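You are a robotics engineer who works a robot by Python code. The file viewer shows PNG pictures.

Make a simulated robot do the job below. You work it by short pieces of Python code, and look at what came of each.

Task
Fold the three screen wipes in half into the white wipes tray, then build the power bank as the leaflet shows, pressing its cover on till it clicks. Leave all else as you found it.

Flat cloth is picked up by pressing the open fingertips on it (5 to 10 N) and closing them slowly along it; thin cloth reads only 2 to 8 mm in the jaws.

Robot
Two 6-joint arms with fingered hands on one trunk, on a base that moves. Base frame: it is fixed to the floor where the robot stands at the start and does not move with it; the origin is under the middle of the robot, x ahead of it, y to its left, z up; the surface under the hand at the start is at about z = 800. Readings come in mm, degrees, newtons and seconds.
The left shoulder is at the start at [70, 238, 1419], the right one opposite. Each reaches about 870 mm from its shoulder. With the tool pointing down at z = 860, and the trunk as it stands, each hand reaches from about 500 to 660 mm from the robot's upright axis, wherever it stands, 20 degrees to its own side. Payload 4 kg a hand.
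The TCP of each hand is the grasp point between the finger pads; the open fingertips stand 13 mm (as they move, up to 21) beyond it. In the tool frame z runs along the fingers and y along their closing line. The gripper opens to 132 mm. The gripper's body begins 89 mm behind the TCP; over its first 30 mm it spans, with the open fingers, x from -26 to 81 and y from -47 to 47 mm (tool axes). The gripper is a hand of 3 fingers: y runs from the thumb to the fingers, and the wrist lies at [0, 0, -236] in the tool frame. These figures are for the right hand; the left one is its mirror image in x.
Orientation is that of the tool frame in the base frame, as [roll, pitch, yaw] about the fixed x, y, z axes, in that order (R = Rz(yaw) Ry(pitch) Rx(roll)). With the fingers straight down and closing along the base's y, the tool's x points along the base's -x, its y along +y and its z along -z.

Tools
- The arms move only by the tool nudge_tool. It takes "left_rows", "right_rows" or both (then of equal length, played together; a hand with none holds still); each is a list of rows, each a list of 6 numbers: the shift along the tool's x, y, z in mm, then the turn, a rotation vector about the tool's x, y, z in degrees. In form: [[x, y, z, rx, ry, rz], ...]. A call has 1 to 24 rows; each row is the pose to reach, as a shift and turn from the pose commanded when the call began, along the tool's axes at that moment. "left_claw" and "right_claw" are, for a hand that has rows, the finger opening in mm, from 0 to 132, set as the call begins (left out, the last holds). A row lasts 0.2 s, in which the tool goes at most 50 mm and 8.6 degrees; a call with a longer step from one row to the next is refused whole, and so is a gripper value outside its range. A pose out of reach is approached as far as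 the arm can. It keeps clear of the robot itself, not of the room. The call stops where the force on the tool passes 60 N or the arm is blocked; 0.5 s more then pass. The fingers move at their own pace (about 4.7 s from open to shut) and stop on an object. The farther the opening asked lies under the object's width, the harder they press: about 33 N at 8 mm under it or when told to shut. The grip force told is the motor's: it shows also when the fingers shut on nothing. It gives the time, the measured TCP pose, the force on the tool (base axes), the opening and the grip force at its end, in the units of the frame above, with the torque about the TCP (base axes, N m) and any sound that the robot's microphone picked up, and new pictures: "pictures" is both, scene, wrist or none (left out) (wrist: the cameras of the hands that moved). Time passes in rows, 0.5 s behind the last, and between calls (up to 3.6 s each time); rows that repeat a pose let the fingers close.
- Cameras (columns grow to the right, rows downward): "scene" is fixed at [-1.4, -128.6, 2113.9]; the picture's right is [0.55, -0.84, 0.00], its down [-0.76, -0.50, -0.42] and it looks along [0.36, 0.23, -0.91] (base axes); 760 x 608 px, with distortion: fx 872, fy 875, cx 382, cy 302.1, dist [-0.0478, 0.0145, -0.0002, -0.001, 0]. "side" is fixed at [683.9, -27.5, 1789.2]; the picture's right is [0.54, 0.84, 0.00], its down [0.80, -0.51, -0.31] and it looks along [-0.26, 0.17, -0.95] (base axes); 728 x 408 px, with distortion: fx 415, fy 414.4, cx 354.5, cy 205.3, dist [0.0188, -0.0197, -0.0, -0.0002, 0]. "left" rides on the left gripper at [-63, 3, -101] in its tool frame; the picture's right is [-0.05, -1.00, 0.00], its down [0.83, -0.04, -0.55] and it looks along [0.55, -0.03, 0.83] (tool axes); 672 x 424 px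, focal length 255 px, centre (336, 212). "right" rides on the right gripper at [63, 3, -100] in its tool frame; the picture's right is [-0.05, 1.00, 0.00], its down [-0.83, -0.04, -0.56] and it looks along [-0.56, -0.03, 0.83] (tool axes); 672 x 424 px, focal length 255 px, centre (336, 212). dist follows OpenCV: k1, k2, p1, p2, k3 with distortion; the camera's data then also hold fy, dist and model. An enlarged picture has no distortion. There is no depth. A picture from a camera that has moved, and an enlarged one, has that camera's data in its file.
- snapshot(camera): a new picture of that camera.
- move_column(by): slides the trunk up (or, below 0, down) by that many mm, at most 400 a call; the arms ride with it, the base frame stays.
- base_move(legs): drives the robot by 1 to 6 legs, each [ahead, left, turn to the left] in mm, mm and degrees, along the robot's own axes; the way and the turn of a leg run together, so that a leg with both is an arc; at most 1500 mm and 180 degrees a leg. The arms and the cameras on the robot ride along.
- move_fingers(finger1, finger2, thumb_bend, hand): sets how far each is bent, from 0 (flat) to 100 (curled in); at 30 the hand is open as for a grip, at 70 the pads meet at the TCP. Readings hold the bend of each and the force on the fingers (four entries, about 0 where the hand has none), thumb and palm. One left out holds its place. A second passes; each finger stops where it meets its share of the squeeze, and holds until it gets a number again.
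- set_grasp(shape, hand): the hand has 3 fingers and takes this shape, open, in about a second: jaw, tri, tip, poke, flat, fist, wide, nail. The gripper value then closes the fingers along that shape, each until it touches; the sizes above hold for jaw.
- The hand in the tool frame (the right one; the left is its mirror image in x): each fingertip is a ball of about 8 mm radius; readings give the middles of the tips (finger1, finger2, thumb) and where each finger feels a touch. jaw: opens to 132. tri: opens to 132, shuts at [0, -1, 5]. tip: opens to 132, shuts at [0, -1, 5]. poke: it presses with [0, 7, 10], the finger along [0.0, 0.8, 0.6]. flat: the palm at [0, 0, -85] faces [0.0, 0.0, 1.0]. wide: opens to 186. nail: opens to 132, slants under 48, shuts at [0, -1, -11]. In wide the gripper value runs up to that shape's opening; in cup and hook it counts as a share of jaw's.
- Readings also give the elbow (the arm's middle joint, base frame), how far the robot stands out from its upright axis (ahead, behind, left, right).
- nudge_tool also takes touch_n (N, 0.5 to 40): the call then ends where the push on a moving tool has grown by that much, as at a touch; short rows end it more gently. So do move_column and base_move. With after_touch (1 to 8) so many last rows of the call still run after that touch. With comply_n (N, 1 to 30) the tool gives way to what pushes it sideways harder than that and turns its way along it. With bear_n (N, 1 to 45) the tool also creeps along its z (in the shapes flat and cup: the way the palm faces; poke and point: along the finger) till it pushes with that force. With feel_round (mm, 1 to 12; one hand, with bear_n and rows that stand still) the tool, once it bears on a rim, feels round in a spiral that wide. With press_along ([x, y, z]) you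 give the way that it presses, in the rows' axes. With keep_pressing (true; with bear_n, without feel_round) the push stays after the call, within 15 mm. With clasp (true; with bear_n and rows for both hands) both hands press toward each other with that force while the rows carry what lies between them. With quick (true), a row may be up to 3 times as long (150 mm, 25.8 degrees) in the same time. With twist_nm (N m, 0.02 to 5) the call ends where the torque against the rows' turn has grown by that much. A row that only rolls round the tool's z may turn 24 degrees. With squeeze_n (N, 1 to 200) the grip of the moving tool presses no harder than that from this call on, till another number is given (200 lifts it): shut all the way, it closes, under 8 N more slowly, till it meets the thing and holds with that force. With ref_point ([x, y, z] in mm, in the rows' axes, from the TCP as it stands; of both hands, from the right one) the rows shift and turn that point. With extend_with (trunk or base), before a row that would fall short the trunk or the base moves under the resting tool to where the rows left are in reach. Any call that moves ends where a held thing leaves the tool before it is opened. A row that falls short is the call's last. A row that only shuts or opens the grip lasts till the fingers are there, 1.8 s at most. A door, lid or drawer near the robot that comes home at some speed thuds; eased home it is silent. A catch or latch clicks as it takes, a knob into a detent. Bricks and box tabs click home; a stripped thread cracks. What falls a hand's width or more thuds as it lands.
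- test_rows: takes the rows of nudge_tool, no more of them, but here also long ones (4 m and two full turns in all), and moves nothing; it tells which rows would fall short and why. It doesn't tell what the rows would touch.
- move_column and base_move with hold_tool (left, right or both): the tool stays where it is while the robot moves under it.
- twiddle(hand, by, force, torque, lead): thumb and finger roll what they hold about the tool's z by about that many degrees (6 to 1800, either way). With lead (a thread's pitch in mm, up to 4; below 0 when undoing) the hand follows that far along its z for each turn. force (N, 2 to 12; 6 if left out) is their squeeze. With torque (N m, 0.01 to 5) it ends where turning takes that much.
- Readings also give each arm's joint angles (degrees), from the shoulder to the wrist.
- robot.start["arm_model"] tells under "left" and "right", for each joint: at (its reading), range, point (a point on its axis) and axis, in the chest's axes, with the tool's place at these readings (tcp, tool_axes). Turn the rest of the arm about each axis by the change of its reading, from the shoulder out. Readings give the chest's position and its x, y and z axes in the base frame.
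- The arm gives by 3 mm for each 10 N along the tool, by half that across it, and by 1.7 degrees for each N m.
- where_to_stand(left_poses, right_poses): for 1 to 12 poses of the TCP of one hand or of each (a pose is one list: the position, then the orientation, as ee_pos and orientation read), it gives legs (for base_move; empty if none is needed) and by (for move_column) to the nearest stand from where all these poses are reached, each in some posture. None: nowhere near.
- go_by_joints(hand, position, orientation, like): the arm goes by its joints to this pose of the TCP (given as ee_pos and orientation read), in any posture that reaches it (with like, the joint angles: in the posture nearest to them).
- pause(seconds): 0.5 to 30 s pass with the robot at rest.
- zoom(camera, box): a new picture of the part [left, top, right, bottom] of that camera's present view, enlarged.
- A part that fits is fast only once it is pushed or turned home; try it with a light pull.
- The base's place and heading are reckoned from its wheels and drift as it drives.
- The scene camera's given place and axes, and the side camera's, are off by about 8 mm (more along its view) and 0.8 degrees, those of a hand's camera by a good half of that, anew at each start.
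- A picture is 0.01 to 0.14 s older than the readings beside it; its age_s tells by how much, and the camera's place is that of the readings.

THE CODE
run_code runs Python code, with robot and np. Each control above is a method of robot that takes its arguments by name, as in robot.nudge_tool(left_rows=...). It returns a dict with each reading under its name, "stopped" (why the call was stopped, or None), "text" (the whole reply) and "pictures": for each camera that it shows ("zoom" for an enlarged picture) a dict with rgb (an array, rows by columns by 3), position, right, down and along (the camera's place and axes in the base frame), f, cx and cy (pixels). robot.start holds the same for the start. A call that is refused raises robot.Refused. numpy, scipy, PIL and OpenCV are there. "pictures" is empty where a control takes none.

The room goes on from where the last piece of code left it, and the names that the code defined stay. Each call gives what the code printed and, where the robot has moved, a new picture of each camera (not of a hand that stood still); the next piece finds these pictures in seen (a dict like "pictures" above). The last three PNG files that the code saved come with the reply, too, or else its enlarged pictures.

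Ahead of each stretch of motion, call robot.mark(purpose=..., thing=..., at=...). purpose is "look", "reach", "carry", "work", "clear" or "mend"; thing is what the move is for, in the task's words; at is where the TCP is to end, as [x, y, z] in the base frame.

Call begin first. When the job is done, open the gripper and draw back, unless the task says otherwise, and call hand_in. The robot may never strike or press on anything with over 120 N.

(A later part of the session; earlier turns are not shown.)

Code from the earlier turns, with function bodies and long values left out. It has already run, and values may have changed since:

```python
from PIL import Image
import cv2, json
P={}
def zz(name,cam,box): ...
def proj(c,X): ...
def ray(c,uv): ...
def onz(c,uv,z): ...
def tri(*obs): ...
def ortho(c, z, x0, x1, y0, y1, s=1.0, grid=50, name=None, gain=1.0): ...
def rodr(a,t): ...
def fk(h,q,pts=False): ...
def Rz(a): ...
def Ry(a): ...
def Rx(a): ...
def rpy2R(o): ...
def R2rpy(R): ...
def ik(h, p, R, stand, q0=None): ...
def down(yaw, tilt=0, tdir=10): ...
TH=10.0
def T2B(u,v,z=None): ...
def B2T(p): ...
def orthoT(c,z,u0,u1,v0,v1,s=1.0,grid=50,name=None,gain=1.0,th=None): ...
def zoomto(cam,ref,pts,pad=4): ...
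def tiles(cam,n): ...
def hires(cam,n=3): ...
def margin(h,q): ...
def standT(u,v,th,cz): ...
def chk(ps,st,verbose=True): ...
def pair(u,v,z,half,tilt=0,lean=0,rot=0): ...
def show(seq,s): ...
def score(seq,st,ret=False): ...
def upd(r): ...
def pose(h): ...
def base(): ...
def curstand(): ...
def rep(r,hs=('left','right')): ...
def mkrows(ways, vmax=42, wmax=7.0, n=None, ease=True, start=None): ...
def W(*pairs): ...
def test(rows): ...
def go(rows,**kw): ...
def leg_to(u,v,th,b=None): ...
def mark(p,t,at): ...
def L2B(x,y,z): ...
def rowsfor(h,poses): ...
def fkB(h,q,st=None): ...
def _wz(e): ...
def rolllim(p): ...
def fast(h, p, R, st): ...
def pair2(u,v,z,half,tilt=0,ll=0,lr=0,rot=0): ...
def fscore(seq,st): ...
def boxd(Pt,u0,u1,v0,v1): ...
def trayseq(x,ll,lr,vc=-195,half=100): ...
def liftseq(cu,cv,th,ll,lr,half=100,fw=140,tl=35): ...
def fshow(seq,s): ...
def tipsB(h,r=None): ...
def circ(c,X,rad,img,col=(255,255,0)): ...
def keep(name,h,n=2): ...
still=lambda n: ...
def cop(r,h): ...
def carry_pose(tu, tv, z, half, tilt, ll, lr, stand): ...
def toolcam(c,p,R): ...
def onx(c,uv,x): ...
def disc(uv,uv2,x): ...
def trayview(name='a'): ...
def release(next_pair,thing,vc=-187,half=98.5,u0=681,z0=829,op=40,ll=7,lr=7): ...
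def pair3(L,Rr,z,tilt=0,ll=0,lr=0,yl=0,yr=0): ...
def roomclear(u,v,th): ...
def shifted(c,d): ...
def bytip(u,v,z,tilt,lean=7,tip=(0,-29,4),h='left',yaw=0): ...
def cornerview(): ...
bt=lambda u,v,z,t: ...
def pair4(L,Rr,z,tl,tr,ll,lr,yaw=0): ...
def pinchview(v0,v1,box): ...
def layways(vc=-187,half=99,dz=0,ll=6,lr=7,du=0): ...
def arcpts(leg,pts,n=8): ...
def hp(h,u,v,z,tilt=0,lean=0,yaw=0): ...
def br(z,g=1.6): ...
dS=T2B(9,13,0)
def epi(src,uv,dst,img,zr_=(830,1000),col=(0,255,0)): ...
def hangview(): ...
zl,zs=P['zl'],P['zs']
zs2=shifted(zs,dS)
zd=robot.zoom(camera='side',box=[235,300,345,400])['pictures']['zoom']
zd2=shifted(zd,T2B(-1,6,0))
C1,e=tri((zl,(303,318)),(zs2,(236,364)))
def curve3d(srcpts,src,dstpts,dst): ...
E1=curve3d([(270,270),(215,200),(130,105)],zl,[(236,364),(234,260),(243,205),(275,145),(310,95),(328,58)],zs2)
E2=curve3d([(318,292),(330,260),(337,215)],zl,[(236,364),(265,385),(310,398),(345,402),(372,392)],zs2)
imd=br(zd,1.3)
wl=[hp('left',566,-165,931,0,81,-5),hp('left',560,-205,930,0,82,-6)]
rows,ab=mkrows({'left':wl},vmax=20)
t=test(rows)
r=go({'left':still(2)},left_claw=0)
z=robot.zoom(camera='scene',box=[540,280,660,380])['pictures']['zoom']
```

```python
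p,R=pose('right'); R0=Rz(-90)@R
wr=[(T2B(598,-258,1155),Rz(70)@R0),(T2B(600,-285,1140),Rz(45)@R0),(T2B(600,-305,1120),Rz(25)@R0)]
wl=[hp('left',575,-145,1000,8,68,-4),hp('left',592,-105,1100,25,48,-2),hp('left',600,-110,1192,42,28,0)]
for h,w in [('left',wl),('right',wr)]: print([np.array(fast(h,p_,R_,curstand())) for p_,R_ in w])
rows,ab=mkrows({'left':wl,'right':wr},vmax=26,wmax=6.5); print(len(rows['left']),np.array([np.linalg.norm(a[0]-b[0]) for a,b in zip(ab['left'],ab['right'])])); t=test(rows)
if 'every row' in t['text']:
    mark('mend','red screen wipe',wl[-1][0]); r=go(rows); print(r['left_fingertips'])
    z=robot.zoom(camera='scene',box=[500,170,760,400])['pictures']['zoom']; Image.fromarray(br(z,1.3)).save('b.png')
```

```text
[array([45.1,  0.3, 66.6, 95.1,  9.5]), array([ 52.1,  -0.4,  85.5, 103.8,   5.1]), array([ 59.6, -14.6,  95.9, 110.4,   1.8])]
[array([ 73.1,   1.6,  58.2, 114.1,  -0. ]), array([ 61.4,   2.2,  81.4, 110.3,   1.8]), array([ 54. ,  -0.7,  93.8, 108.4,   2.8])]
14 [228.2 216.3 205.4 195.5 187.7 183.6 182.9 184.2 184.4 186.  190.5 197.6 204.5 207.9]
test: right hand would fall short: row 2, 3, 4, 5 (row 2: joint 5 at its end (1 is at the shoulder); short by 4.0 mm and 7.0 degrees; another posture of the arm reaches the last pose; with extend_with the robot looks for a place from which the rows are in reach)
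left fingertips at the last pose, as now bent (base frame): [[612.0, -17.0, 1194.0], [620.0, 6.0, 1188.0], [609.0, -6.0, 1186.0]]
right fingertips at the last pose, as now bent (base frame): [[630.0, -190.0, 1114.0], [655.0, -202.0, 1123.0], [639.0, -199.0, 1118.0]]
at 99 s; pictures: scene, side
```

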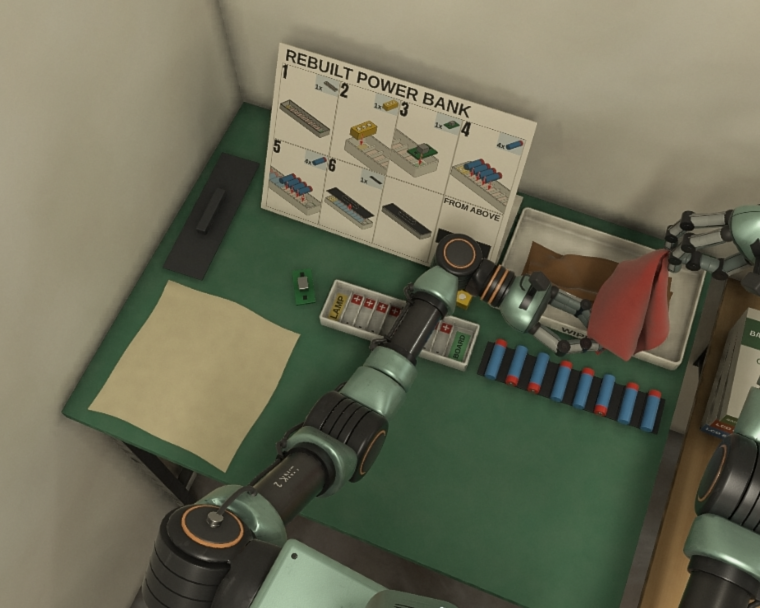

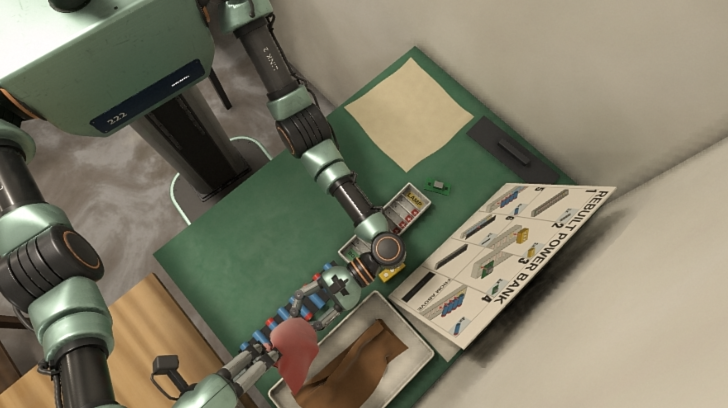

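```python
Rt=Rz(TH)@Ry(-7)@Rz(-TH)@R0
wr=[(T2B(606,-255,1150),Rz(70)@Rt),(T2B(612,-280,1138),Rz(45)@Rt),(T2B(606,-305,1120),Rz(25)@Rt)]
rows,ab=mkrows({'left':wl,'right':wr},vmax=26,wmax=6.5); print(len(rows['left']),np.array([np.linalg.norm(a[0]-b[0]) for a,b in zip(ab['left'],ab['right'])])); t=test(rows)
if 'every row' in t['text']:
    mark('mend','red screen wipe',wl[-1][0]); r=go(rows); print(r['left_fingertips'])
    z=robot.zoom(camera='scene',box=[500,170,760,400])['pictures']['zoom']; Image.fromarray(br(z,1.3)).save('b.png')
```

```text
14 [227.3 214.1 202.  191.2 182.6 178.5 178.1 179.7 180.1 182.2 187.6 195.9 204.  208. ]
test: every row is in reach
left fingertips at the last pose, as now bent (base frame): [[612.0, -17.0, 1194.0], [620.0, 6.0, 1188.0], [609.0, -6.0, 1186.0]]
right fingertips at the last pose, as now bent (base frame): [[637.0, -188.0, 1113.0], [660.0, -201.0, 1124.0], [645.0, -198.0, 1118.0]]
t 106.9 stopped None base [-37.5, -128.5, 5.8] chest z 1202.1
  left pos [609.4, -4.1, 1192.1] T [ 599.4 -109.9 1192.1] ori [134.4, 20.3, 80.3] F [-0.3, 0.0, 0.1] w 0.0 g 32.9 ff [0.0, 0.1, 0.0, 0.0, 0.0, 0.0] q [59.3, -14.3, 0.0, 98.0, 12.1, -111.9, 11.8]
  right pos [648.9, -194.9, 1119.7] T [ 605.2 -304.6 1119.7] ori [129.3, -3.2, 128.8] F [-0.7, 2.7, -0.2] w 7.3 g 32.7 ff [0.1, 0.0, 0.0, 0.0, 0.0, 0.0] q [49.4, 0.2, 0.0, 99.5, 27.8, -102.3, -13.9]
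  | left joints allow a turn about the tool's z of: [180.0, -160.0]
  | right joints allow a turn about the tool's z of: [180.0, -150.0]
[[-12.0, 1.3, 4.8], [11.6, -0.9, 3.3], [0.5, -4.6, 4.8]]
at 107 s; pictures: scene, right, left, side, b.png
```

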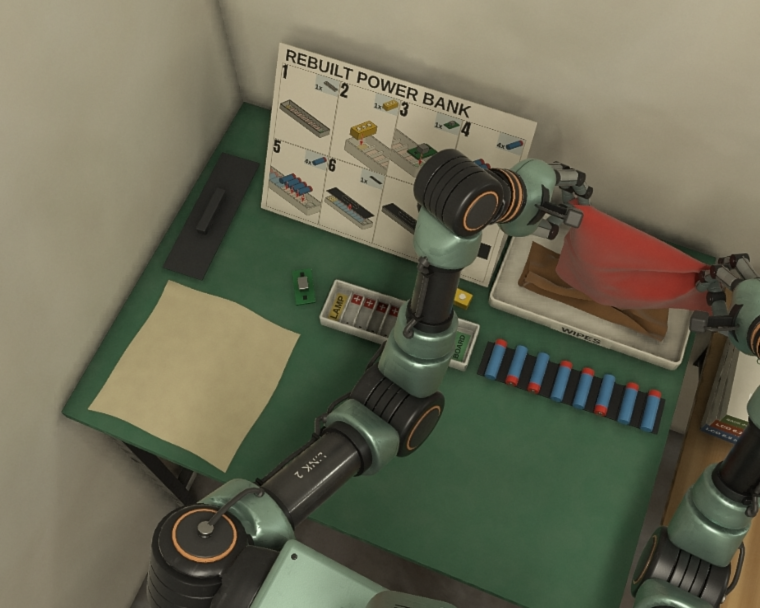

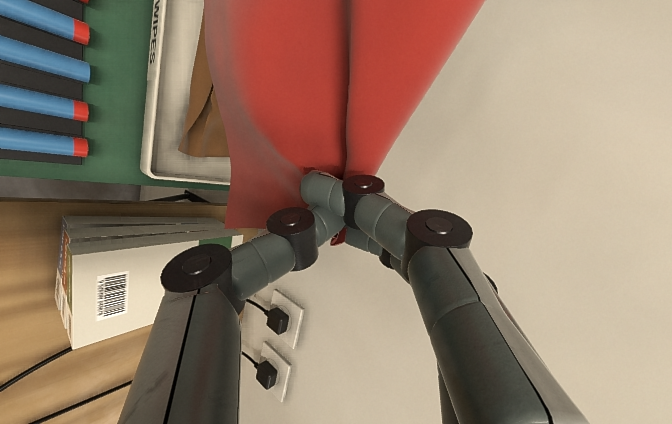

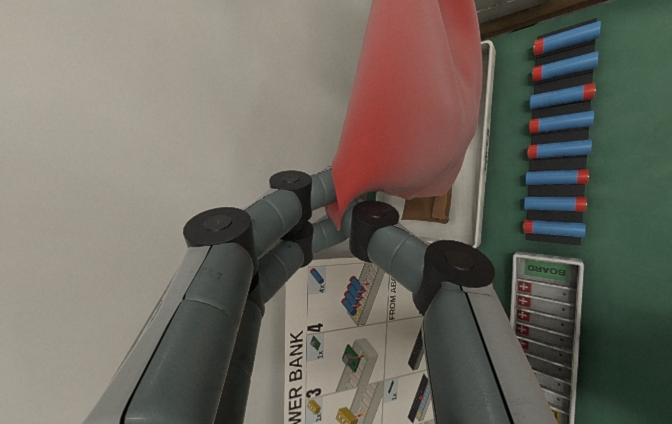

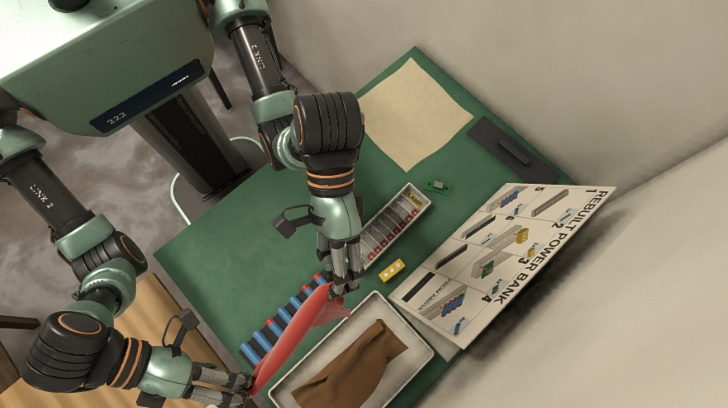

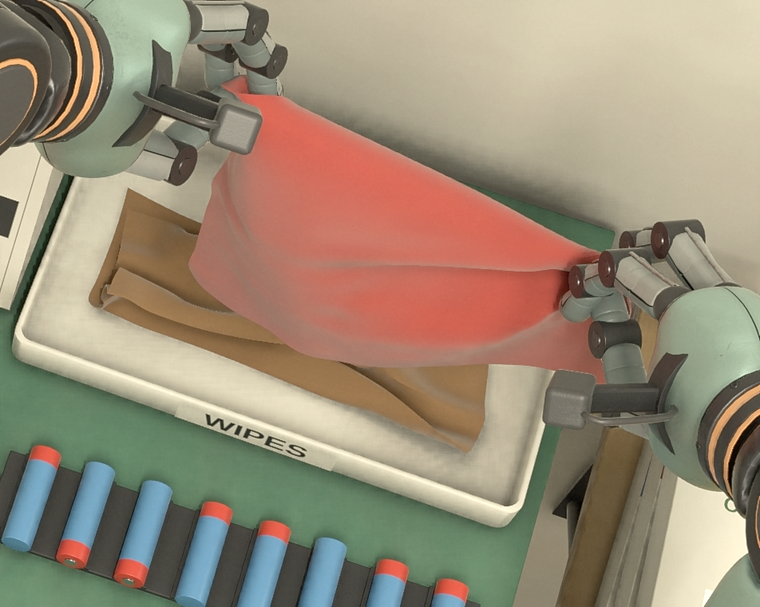

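```python
p,R=pose('right')
wr=[(T2B(602,-312,1115),R),hp('right',590,-320,1050,25,45,10),hp('right',580,-300,985,10,68,5)]
print([np.array(fast('right',p_,R_,curstand())) for p_,R_ in wr])
r1,ab=mkrows({'right':wr[:1]},n=3,ease=False); r2,ab2=mkrows({'right':wr[1:]},vmax=26,wmax=6.5,start={'right':ab['right'][-1]})
rows={'right':rowsfor('right',ab['right']+ab2['right'])}; print(len(rows['right'])); t=test(rows)
if 'every row' in t['text']:
    mark('mend','red screen wipe',wr[-1][0]); r=go(rows,right_claw=44); print(r['left_fingertips'],r['left_grip_force'])
    P['zs']=robot.zoom(camera='scene',box=[500,170,700,400])['pictures']['zoom']; Image.fromarray(br(P['zs'],1.3)).save('b.png')
```

```text
[array([ 48.7,   2.4,  98.6, 101. ,   6.5]), array([ 58. ,  11.1,  62.9, 107.6,   3.2]), array([ 60.8,  11. ,  33.4, 105.1,   1.1])]
15
test: every row is in reach
right fingertips at the last pose, as now bent (base frame): [[611.0, -192.0, 994.0], [633.0, -195.0, 975.0], [619.0, -197.0, 985.0]]
t 110.8 stopped None base [-37.5, -128.5, 5.8] chest z 1202.2
  right pos [624.1, -194.4, 984.7] T [ 580.9 -299.8  984.7] ori [154.4, -66.2, 128.6] F [-0.3, 3.1, -0.4] w 45.5 g 0.0 ff [0.0, 0.0, 0.0, 0.1, 0.1, 0.0] q [58.3, 10.9, 0.0, 38.6, 75.5, -105.4, -9.0]
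  | right joints allow a turn about the tool's z of: [180.0, -160.0]
[[-12.0, 1.3, 4.8], [11.6, -0.9, 3.3], [0.5, -4.6, 4.8]] 33.2
at 111 s; pictures: scene, right, side, b.png
```

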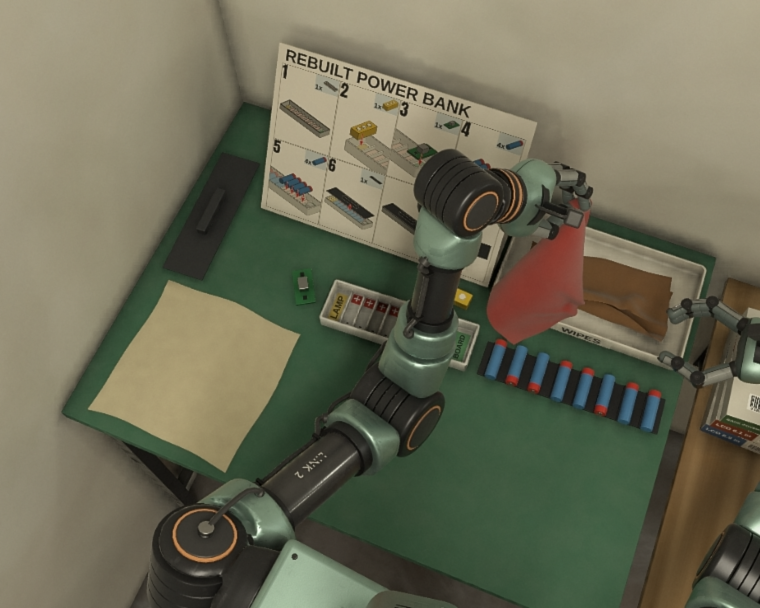

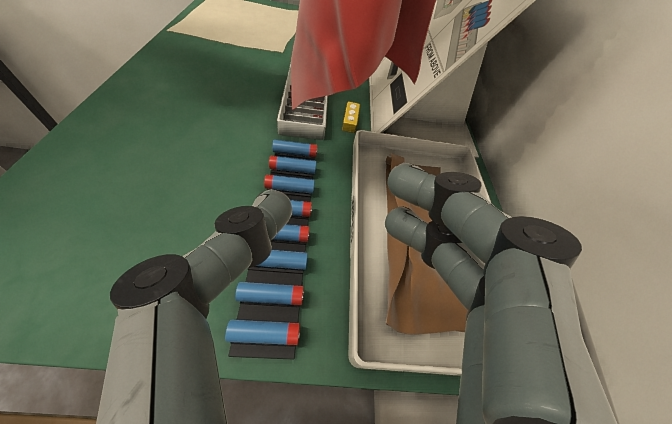

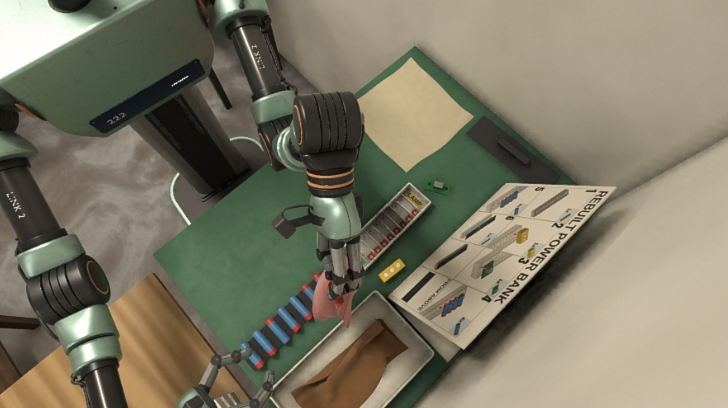

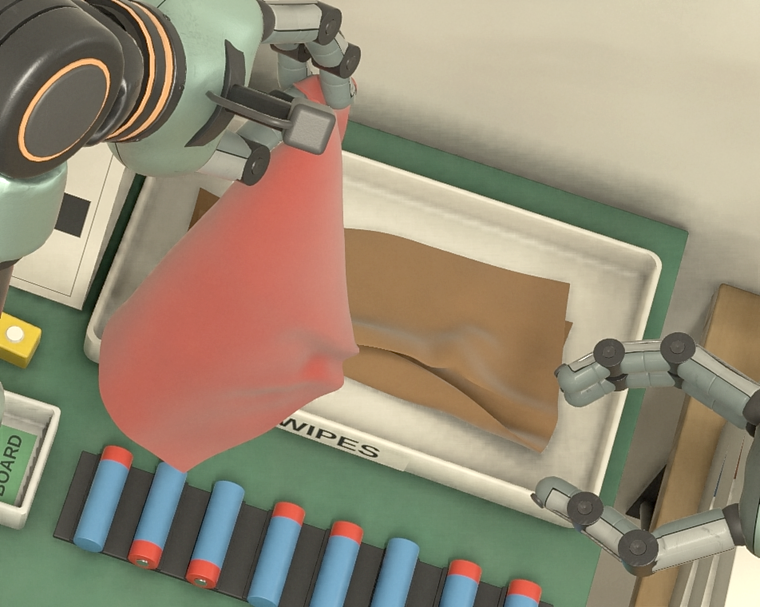

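```python
P['zr']=robot.zoom(camera='right',box=[260,0,470,135])['pictures']['zoom']; Image.fromarray(br(P['zr'],1.4)).save('a.png')
P['zs']=robot.zoom(camera='scene',box=[465,190,625,360])['pictures']['zoom']; Image.fromarray(br(P['zs'],1.3)).save('b.png')
P['zl']=robot.zoom(camera='left',box=[280,60,600,300])['pictures']['zoom']
P['zd']=robot.zoom(camera='side',box=[285,255,385,340])['pictures']['zoom']
Image.fromarray(np.hstack([br(P['zl'],1.3)[:408],br(P['zd'],1.3)[:408]])).save('c.png')
```

```text
at 115 s; pictures: a.png, b.png, c.png
```

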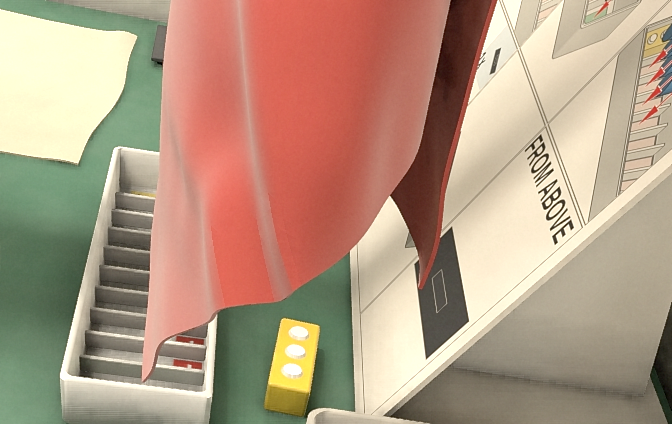

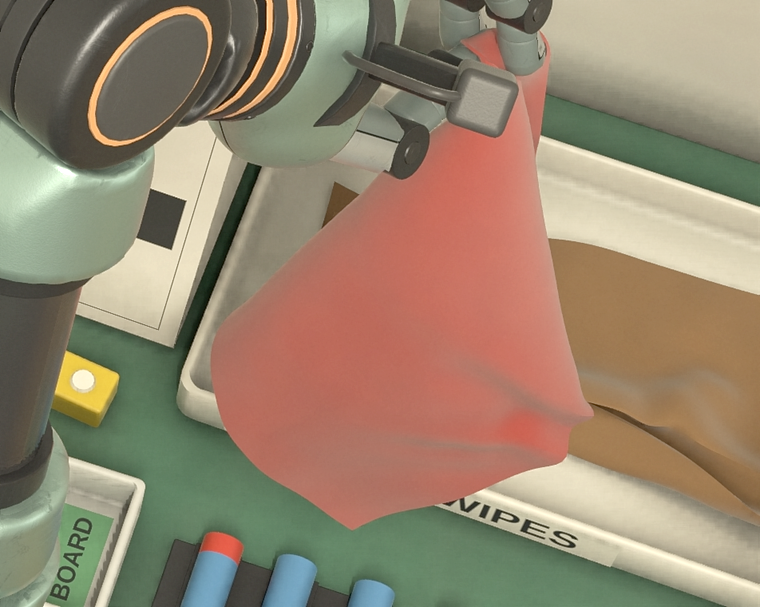

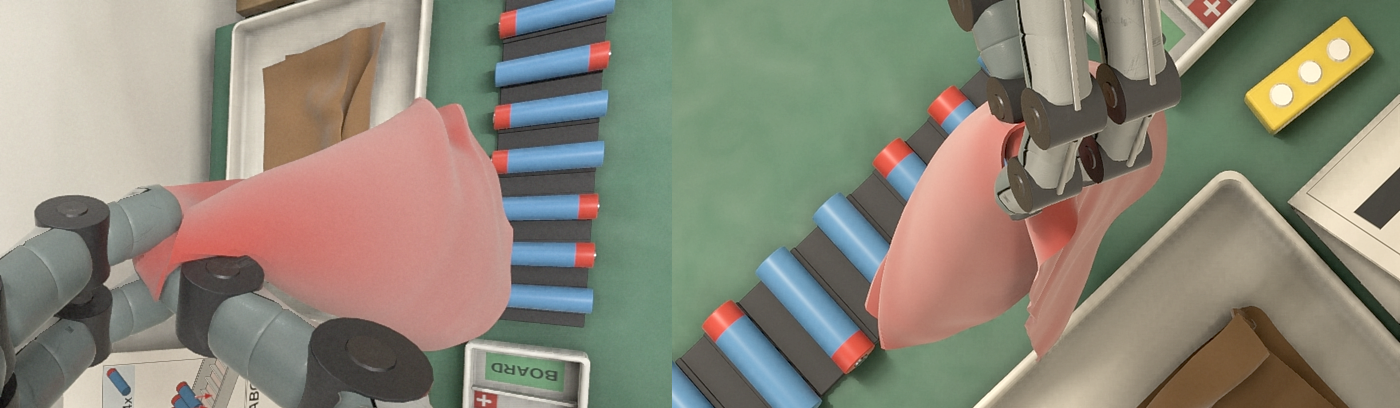

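```python
zr,zs2,zl,zd2=P['zr'],shifted(P['zs'],dS),P['zl'],shifted(P['zd'],T2B(-1,6,0))
G=tipsB('left').mean(0); print('grip',B2T(G))
for n,ob in [('D',[(zr,(146,381)),(zs2,(352,529))]),('A',[(zr,(421,289)),(zd2,(368,357))]),('w1',[(zr,(280,300)),(zs2,(593,412))]),('w1 l',[(zr,(280,300)),(zl,(422,99))]),('w2',[(zr,(215,312)),(zs2,(563,461))])]:
    X,e=tri(*ob); print(n,B2T(X),np.array(e),round(np.linalg.norm(X-G)))
imd=br(zd2,1.3)
for uv,col in [((421,289),(0,255,0)),((460,140),(0,0,255)),((495,5),(255,255,0)),((392,198),(0,255,255))]:
    epi(zr,uv,zd2,imd,zr_=(900,1000),col=col)
Image.fromarray(imd).save('a.png')
```

```text
grip [ 600.8 -112.1 1188.5]
D [ 545.2 -128.4  901.3] [0.2 0.2] 293
A [ 625.2 -149.8  960.9] [1. 1.] 232
w1 [ 587.4 -200.6  983.9] [5.6 5.6] 223
w1 l [ 582.8 -196.9  978.6] [0.1 0.1] 227
w2 [ 570.6 -196.3  974.2] [2.4 2.4] 232
at 115 s; pictures: a.png
```

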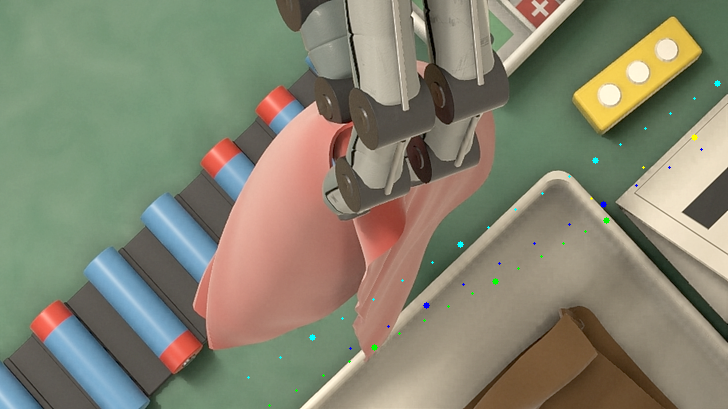

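```python
p,R=pose('left')
wl=[(T2B(548,-115,1192),Rz(-25)@R)]; wr=[hp('right',541,-250,982,0,86,-9)]
for h,w in [('left',wl),('right',wr+[hp('right',554,-153,977,0,88,-9)])]: print([np.array(fast(h,p_,R_,curstand())) for p_,R_ in w])
rows,ab=mkrows({'left':wl,'right':wr},vmax=16,wmax=5); print(len(rows['left'])); t=test(rows)
if 'every row' in t['text']:
    mark('mend','red screen wipe',wr[-1][0]); r=go(rows,right_claw=34)
```

```text
[array([ 60. ,  -6.5,  96.2, 117. ,  -1.5])]
[array([35. , 10.2, 66.5, 90.2, 11.4]), array([35.2, -1.6, 64.9, 85. , 10.7])]
7
test: left hand would fall short: row 5, 6, 7 (row 5: joint 5 at its end (1 is at the shoulder); short by 10.0 mm and 4.0 degrees; the last pose is in reach with the trunk moved by 50.0 mm; with extend_with the robot looks for a place from which the rows are in reach)
left fingertips at the last pose, as now bent (base frame): [[557.0, -30.0, 1194.0], [568.0, -10.0, 1186.0], [559.0, -19.0, 1187.0]]
right fingertips at the last pose, as now bent (base frame): [[605.0, -146.0, 994.0], [605.0, -148.0, 970.0], [544.0, -149.0, 982.0]]
at 119 s; pictures: scene, side
```

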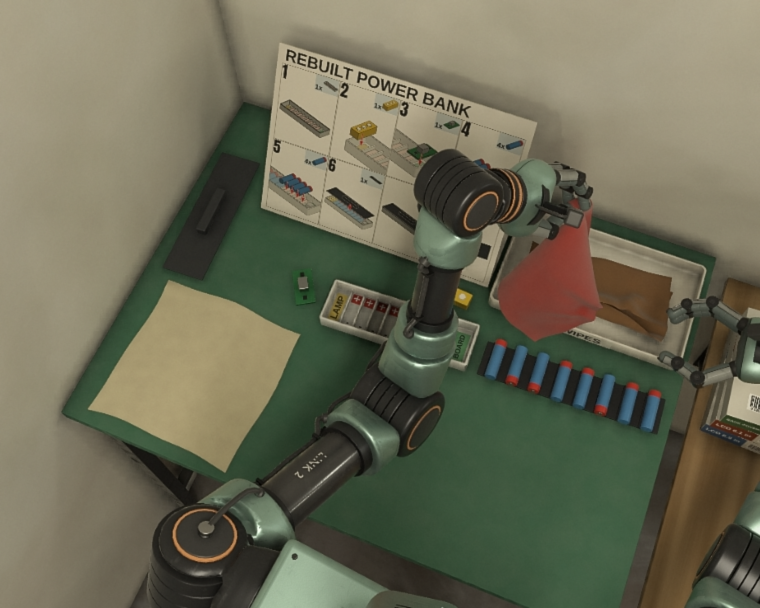

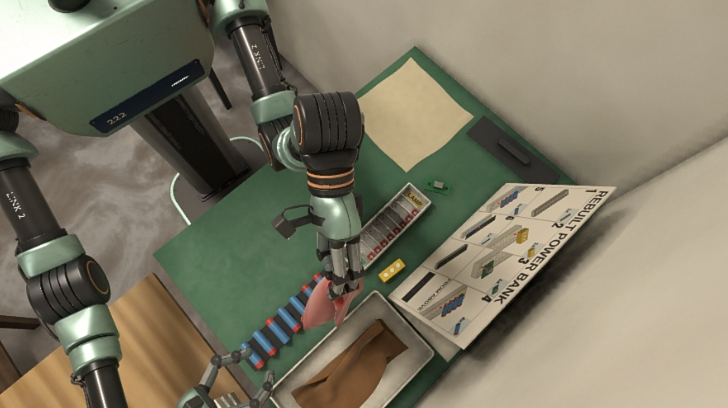

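```python
p,R=pose('left')
wl=[(T2B(562,-115,1167),Rz(-23)@R)]; wr=[hp('right',556,-250,958,0,86,-7)]
for h,w in [('left',wl),('right',wr+[hp('right',568,-153,952,0,88,-7)])]: print([np.array(fast(h,p_,R_,curstand())) for p_,R_ in w])
rows,ab=mkrows({'left':wl,'right':wr},vmax=11,wmax=4); print(len(rows['left'])); t=test(rows)
if 'every row' in t['text']:
    mark('mend','red screen wipe',wr[-1][0]); r=go(rows,right_claw=34)
    r=upd(robot.pause(seconds=6))
    P['zr']=robot.zoom(camera='right',box=[200,0,500,200])['pictures']['zoom']; Image.fromarray(br(P['zr'],1.4)).save('a.png')
    P['zd']=robot.zoom(camera='side',box=[275,250,375,335])['pictures']['zoom']; Image.fromarray(br(P['zd'],1.3)).save('b.png')
```

```text
[array([ 57. ,  -6.9,  95.8, 113.9,   0. ])]
[array([40.2,  9. , 53.6, 92.8,  6.3]), array([40.5, -1.5, 51.4, 86.4,  5.6])]
7
test: every row is in reach
left fingertips at the last pose, as now bent (base frame): [[571.0, -28.0, 1169.0], [581.0, -7.0, 1161.0], [573.0, -17.0, 1162.0]]
right fingertips at the last pose, as now bent (base frame): [[620.0, -142.0, 970.0], [620.0, -144.0, 946.0], [559.0, -147.0, 958.0]]
t 120.9 stopped None base [-37.5, -128.5, 5.8] chest z 1202.2
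  left pos [573.8, -15.3, 1167.0] T [ 562.4 -114.7 1167. ] ori [134.4, 20.5, 57.4] F [-0.4, 0.2, 0.5] w 0.0 g 32.9 ff [0.1, 0.0, 0.0, 0.0, 0.0, 0.0] q [56.7, -6.2, 0.0, 97.6, 37.8, -114.8, 3.2]
  right pos [590.4, -149.2, 958.6] T [ 555.5 -249.5  958.6] ori [-179.7, -85.9, 92.8] F [-0.2, 3.6, -0.8] w 34.3 g 0.0 ff [0.0, 0.0, 0.0, 0.1, 0.0, 0.0] q [38.7, 8.7, 0.0, 57.0, 93.0, -92.6, 5.7]
  | left joints allow a turn about the tool's z of: [170.0, -170.0]
  | right joints allow a turn about the tool's z of: [160.0, -170.0]
at 127 s; pictures: scene, right, left, side, a.png, b.png
```

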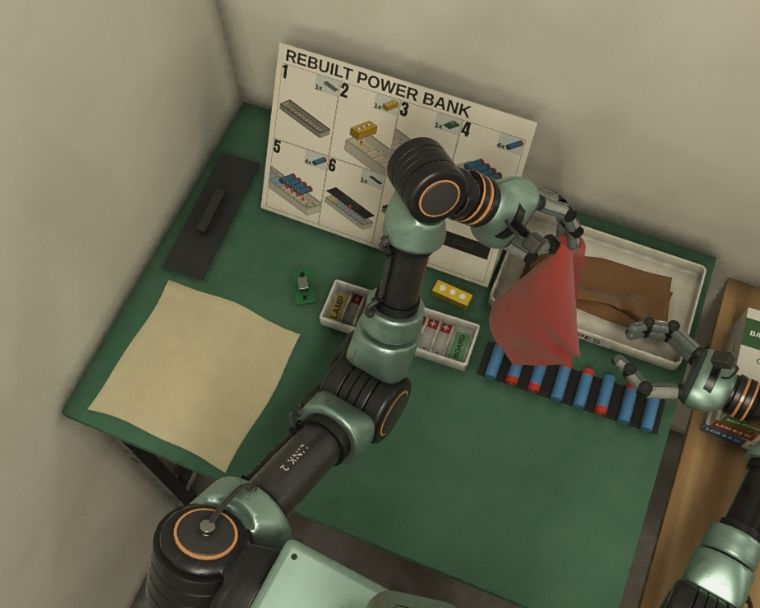

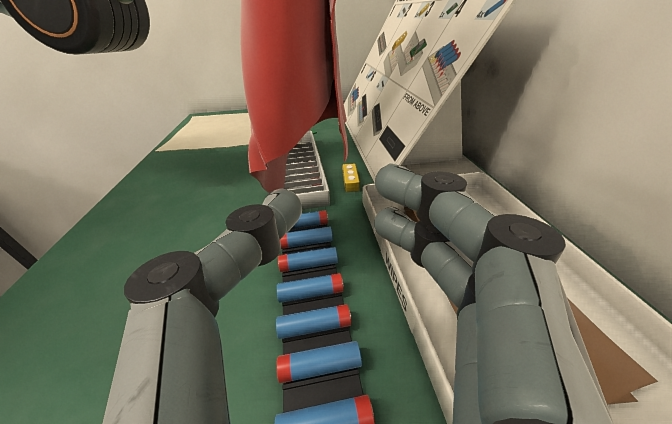

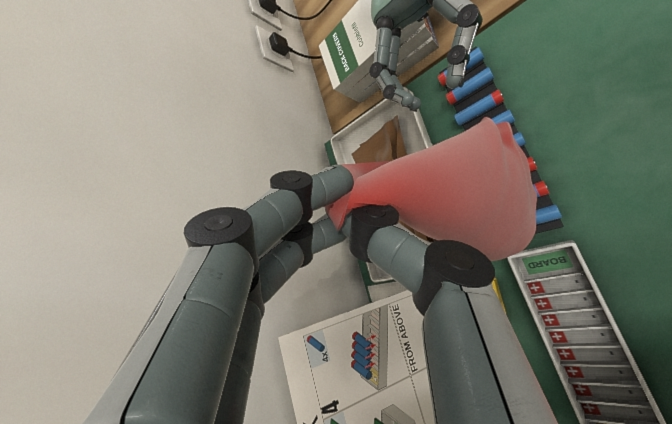

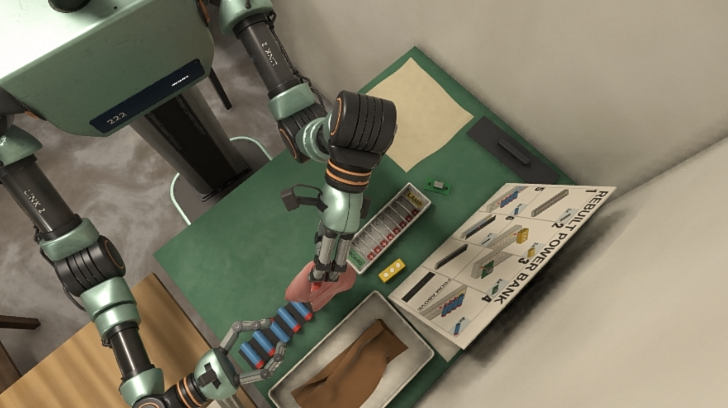

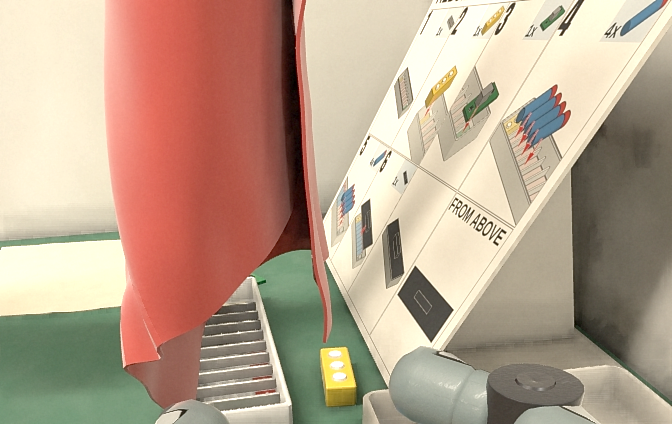

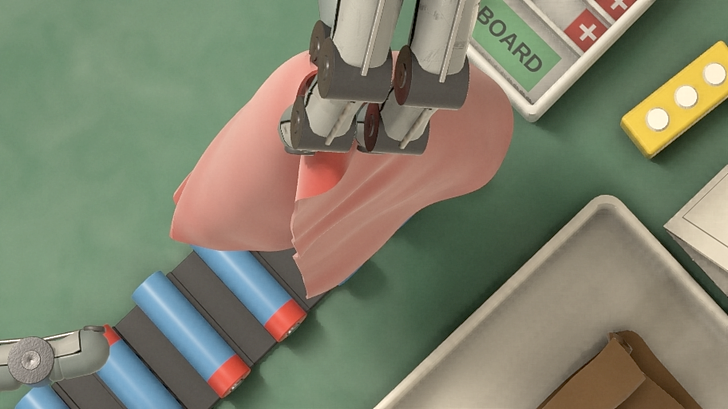

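```python
zr,zd2=P['zr'],shifted(P['zd'],T2B(-1,6,0))
A,e=tri((zr,(328,342)),(zd2,(308,298))); print(B2T(A),e,np.linalg.norm(A-tipsB('left').mean(0)))
z2=robot.zoom(camera='right',box=[200,0,500,200])['pictures']['zoom']; z3=robot.zoom(camera='side',box=[275,250,375,335])['pictures']['zoom']
Image.fromarray(np.hstack([br(z2,1.4)[:408],br(z3,1.3)[:408]])).save('a.png')
```

```text
[ 571.7 -161.9  935.7] [1.7557813649048724, 1.75578136490466] 232.1675311500578
at 127 s; pictures: a.png
```

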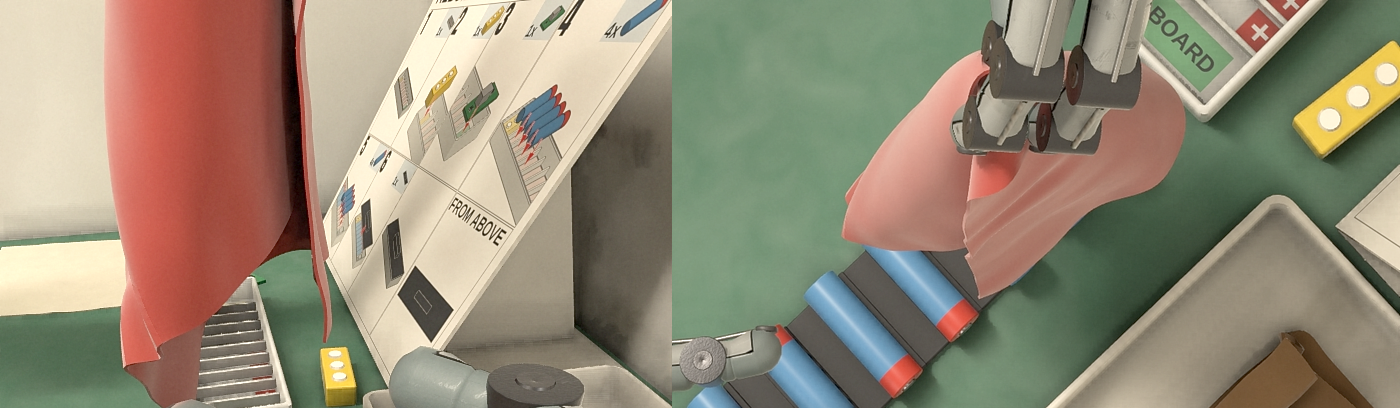

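```python
wr=[hp('right',567,-190,951,0,86,-7),hp('right',572,-145,950,0,84,-7)]
rows,ab=mkrows({'right':wr},vmax=20); print(len(rows['right'])); t=test(rows)
if 'every row' in t['text']:
    mark('mend','red screen wipe',wr[-1][0]); r=go(rows)
    z=robot.zoom(camera='right',box=[210,90,470,290])['pictures']['zoom']; Image.fromarray(br(z,1.3)).save('a.png')
    z=robot.zoom(camera='side',box=[275,250,375,335])['pictures']['zoom']; Image.fromarray(br(z,1.3)).save('b.png')
```

```text
7
test: every row is in reach
right fingertips at the last pose, as now bent (base frame): [[612.0, -36.0, 961.0], [613.0, -39.0, 938.0], [562.0, -41.0, 949.0]]
t 128.7 stopped None base [-37.5, -128.5, 5.8] chest z 1202.2
  right pos [588.7, -43.6, 950.4] T [ 572.2 -145.2  950.4] ori [-178.7, -84.0, 91.7] F [-0.3, 3.3, -0.7] w 34.3 g 0.1 ff [0.0, 0.1, 0.0, 0.0, 0.1, 0.0] q [39.9, -3.0, 0.0, 55.7, 81.4, -86.2, 6.0]
  | right joints allow a turn about the tool's z of: [160.0, -170.0]
at 129 s; pictures: scene, right, side, a.png, b.png
```

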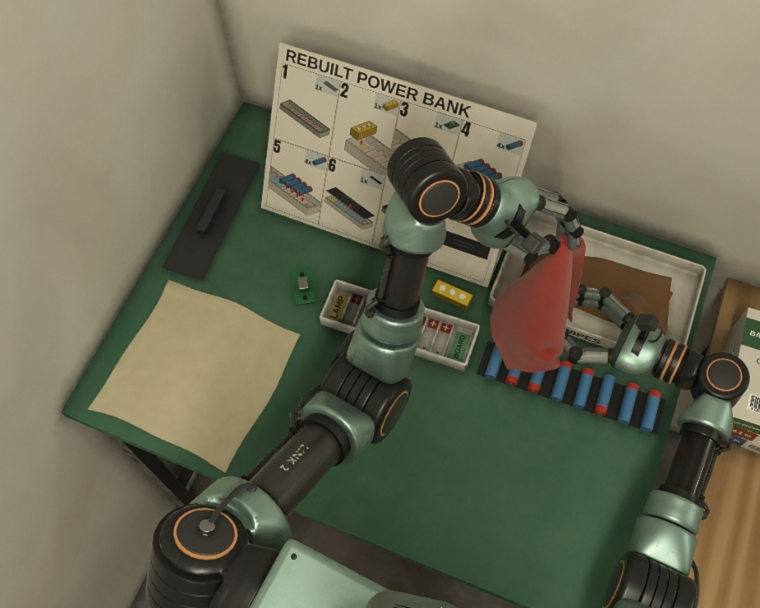

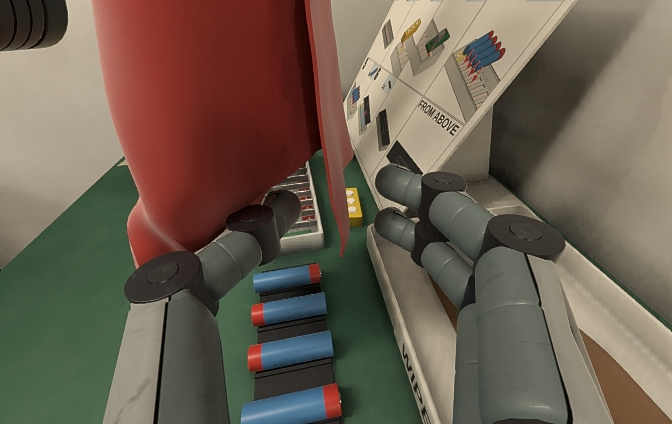

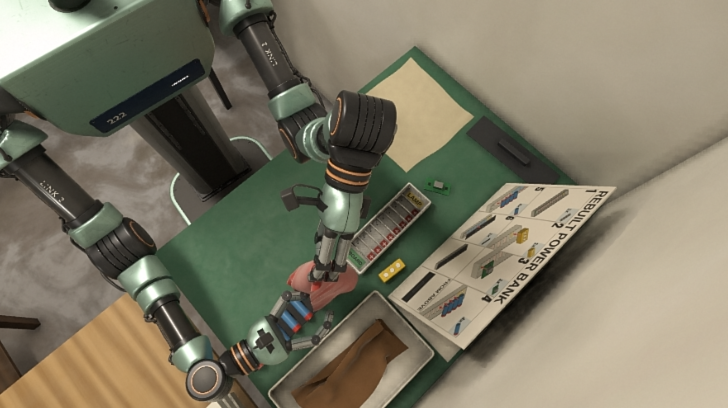

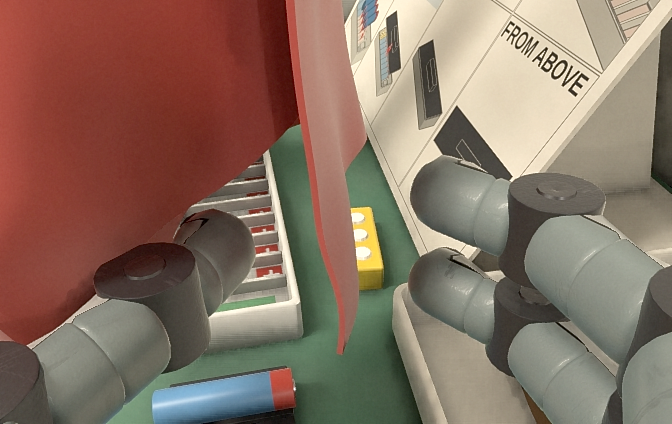

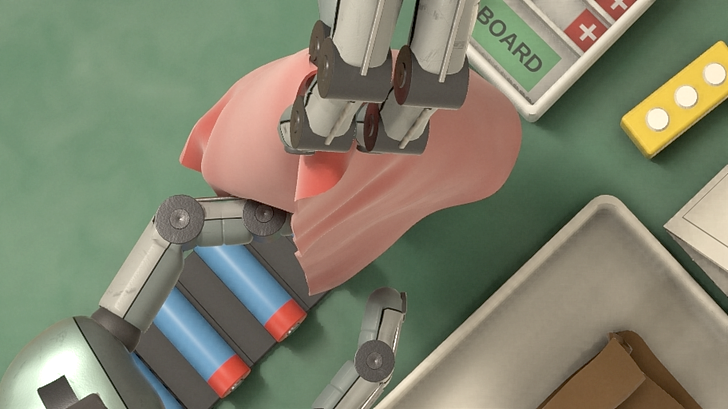

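```python
r=go({'right':still(2)},right_claw=0); print(r['right_fingertips'])
z=robot.zoom(camera='right',box=[230,110,450,290])['pictures']['zoom']; Image.fromarray(br(z,1.3)).save('a.png')
print(np.linalg.norm(tipsB('left').mean(0)-tipsB('right').mean(0)))
fin=pair2(600,-187,1090,106,44,14,14)
wl=[hp('left',575,-95,1145,43,24,-15),hp('left',590,-85,1112,44,18,-5),fin['left']]
wr=[hp('right',580,-215,985,12,62,-5),hp('right',592,-275,1040,28,36,-2),fin['right']]
for h,w in [('left',wl),('right',wr)]: print([np.array(fast(h,p_,R_,curstand())) for p_,R_ in w])
rows,ab=mkrows({'left':wl,'right':wr},vmax=20,wmax=6); print(len(rows['left']),np.array([np.linalg.norm(a[0]-b[0]) for a,b in zip(ab['left'],ab['right'])])); t=test(rows)
```

```text
t 131.1 stopped None base [-37.5, -128.5, 5.8] chest z 1202.2
  right pos [588.7, -43.3, 950.3] T [ 572.2 -144.9  950.3] ori [-178.8, -84.1, 91.8] F [-0.3, 3.4, -0.5] w 0.0 g 16.8 ff [0.0, 0.0, 0.0, 0.0, 0.0, 0.0] q [39.9, -3.0, 0.0, 55.6, 81.4, -86.2, 6.0]
  | right joints allow a turn about the tool's z of: [160.0, -170.0]
[[11.8, 7.4, 6.9], [-11.8, 6.9, 7.4], [-0.1, -6.7, 5.8]]
215.09654068679544
[array([ 52.2,  -9.1, 101.5, 112.2,   0.9]), array([ 46.1, -17.7, 105. , 107.4,  -0.7]), array([ 43.2, -22.9, 104. , 102.3,  -6.8])]
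[array([44.9,  2.4, 68. , 95.3,  9.4]), array([ 48.2,   1.9,  85.4, 103.8,   5.1]), array([ 46.3,  -8.7, 100.7, 103.8,   5.1])]
15 [214.9 208.9 204.5 201.6 199.5 198.5 198.9 200.4 202.3 203.5 205.3 207.8 210.2 211.6 212. ]
test: left hand would fall short: row 11, 12, 13, 14, 15 (row 11: the arm would meet the robot's body; short by 6.0 mm and 2.0 degrees; the last pose is in reach with the trunk moved by -100.0 mm; with extend_with the robot looks for a place from which the rows are in reach)
left fingertips at the last pose, as now bent (base frame): [[609.0, 12.0, 1089.0], [607.0, 36.0, 1086.0], [605.0, 23.0, 1084.0]]
right fingertips at the last pose, as now bent (base frame): [[644.0, -171.0, 1092.0], [647.0, -194.0, 1085.0], [641.0, -184.0, 1085.0]]
at 131 s; pictures: scene, right, side, a.png
```

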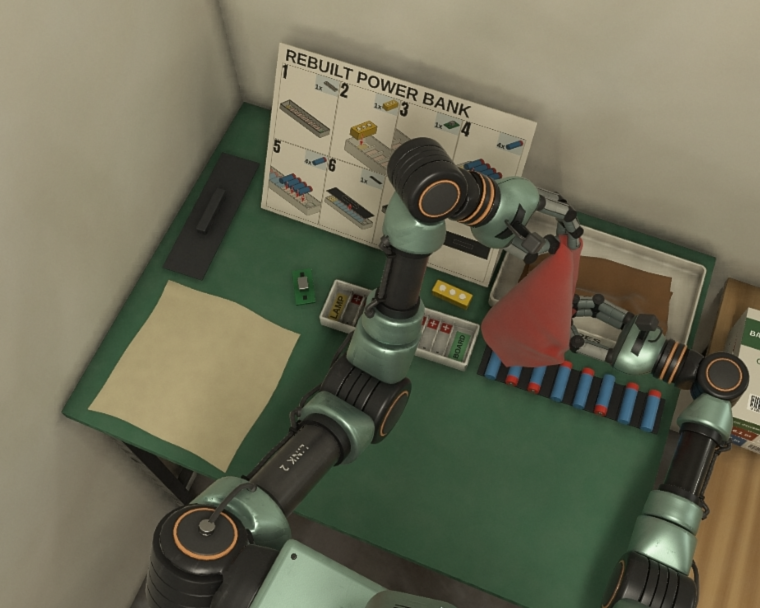

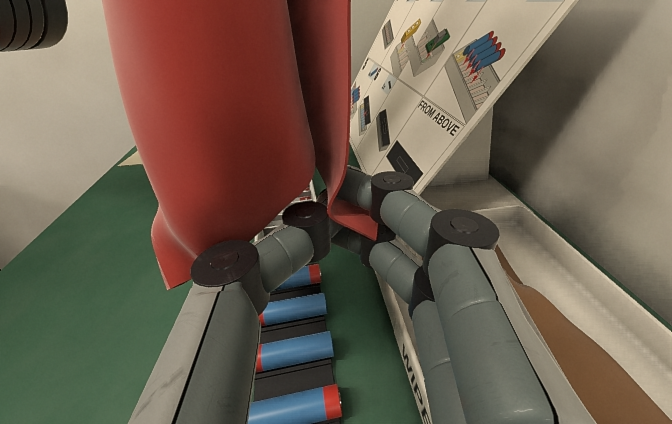

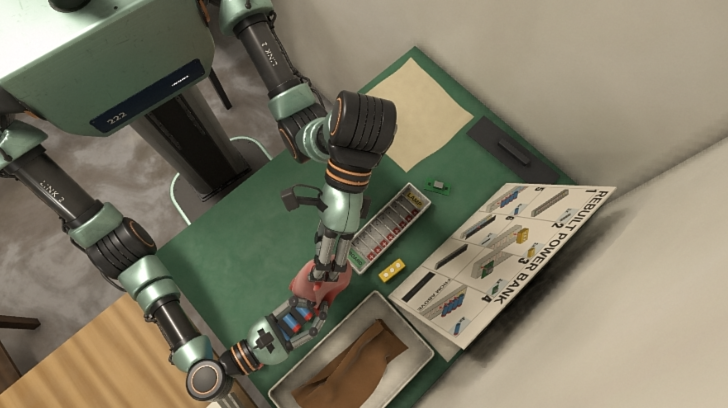

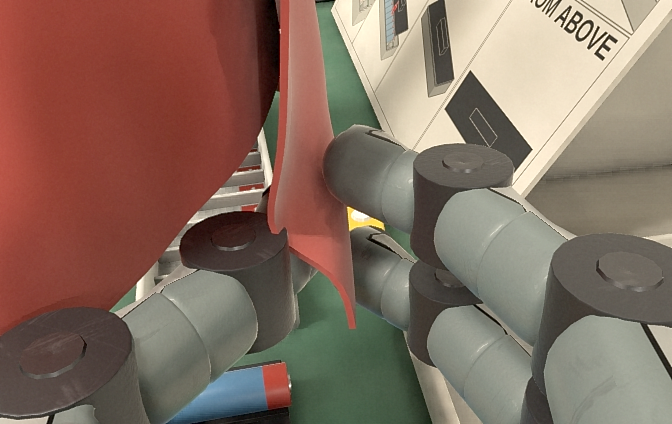

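```python
fin=pair2(625,-187,1092,105,40,22,16)
wl=[hp('left',585,-95,1145,42,27,-15),hp('left',608,-85,1112,41,24,-5),fin['left']]
wr=[hp('right',585,-215,985,12,62,-5),hp('right',608,-275,1040,27,36,-2),fin['right']]
for h,w in [('left',wl),('right',wr)]: print([np.array(fast(h,p_,R_,curstand())) for p_,R_ in w])
rows,ab=mkrows({'left':wl,'right':wr},vmax=18,wmax=5.5); print(len(rows['left']),np.array([np.linalg.norm(a[0]-b[0]) for a,b in zip(ab['left'],ab['right'])])); t=test(rows)
if 'every row' in t['text']:
    mark('carry','red screen wipe',T2B(625,-187,1092)); r=go(rows); print(r['left_fingertips'],r['right_fingertips'])
    z=robot.zoom(camera='scene',box=[500,170,760,400])['pictures']['zoom']; Image.fromarray(br(z,1.3)).save('a.png')
    z=robot.zoom(camera='side',box=[220,250,420,408])['pictures']['zoom']; Image.fromarray(br(z,1.3)).save('b.png')
```

```text
[array([ 53.8,  -6.4,  97.2, 110.3,   1.9]), array([ 49.9, -10.7,  97.9, 106.1,   3.9]), array([ 49. , -13.1,  95.2, 102.7,   4.7])]
[array([45.9,  2.3, 66.1, 94.9,  9.5]), array([ 51.2,   1.6,  79.7, 102.5,   5.8]), array([ 52.4,  -6.6,  90.3, 103.1,   5.5])]
16 [215.4 209.9 205.7 202.6 200.4 198.9 198.6 199.3 200.8 202.4 203.3 204.5 206.3 208.3 209.6 210. ]
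test: every row is in reach
left fingertips at the last pose, as now bent (base frame): [[633.0, 15.0, 1093.0], [633.0, 39.0, 1086.0], [629.0, 26.0, 1087.0]]
right fingertips at the last pose, as now bent (base frame): [[667.0, -166.0, 1094.0], [668.0, -190.0, 1086.0], [667.0, -178.0, 1090.0]]
t 136.3 stopped None base [-37.5, -128.5, 5.8] chest z 1202.2
  left pos [630.2, 27.7, 1092.2] T [ 625.4  -82.2 1092.2] ori [137.9, 17.0, 85.6] F [-0.2, -0.1, 0.2] w 0.0 g 32.5 ff [0.0, 0.0, 0.0, 0.0, 0.0, 0.0] q [48.6, -12.7, 0.0, 97.3, 6.9, -103.9, 7.0]
  right pos [665.0, -179.2, 1092.8] T [ 623.8 -292.  1092.8] ori [138.8, -12.1, 110.5] F [-0.7, 1.8, -0.3] w 0.0 g 32.9 ff [0.0, 0.0, 0.1, 0.0, 0.0, 0.1] q [51.9, -7.5, 0.0, 92.5, 11.8, -104.4, 1.1]
  | left joints allow a turn about the tool's z of: [170.0, -160.0]
  | right joints allow a turn about the tool's z of: [170.0, -170.0]
[[-12.0, 1.3, 4.8], [12.0, -0.4, 2.2], [0.5, -4.6, 4.8]] [[12.4, 5.0, 5.5], [-12.3, -3.7, 1.7], [0.2, 3.1, 2.1]]
at 137 s; pictures: scene, right, left, side, a.png, b.png
```

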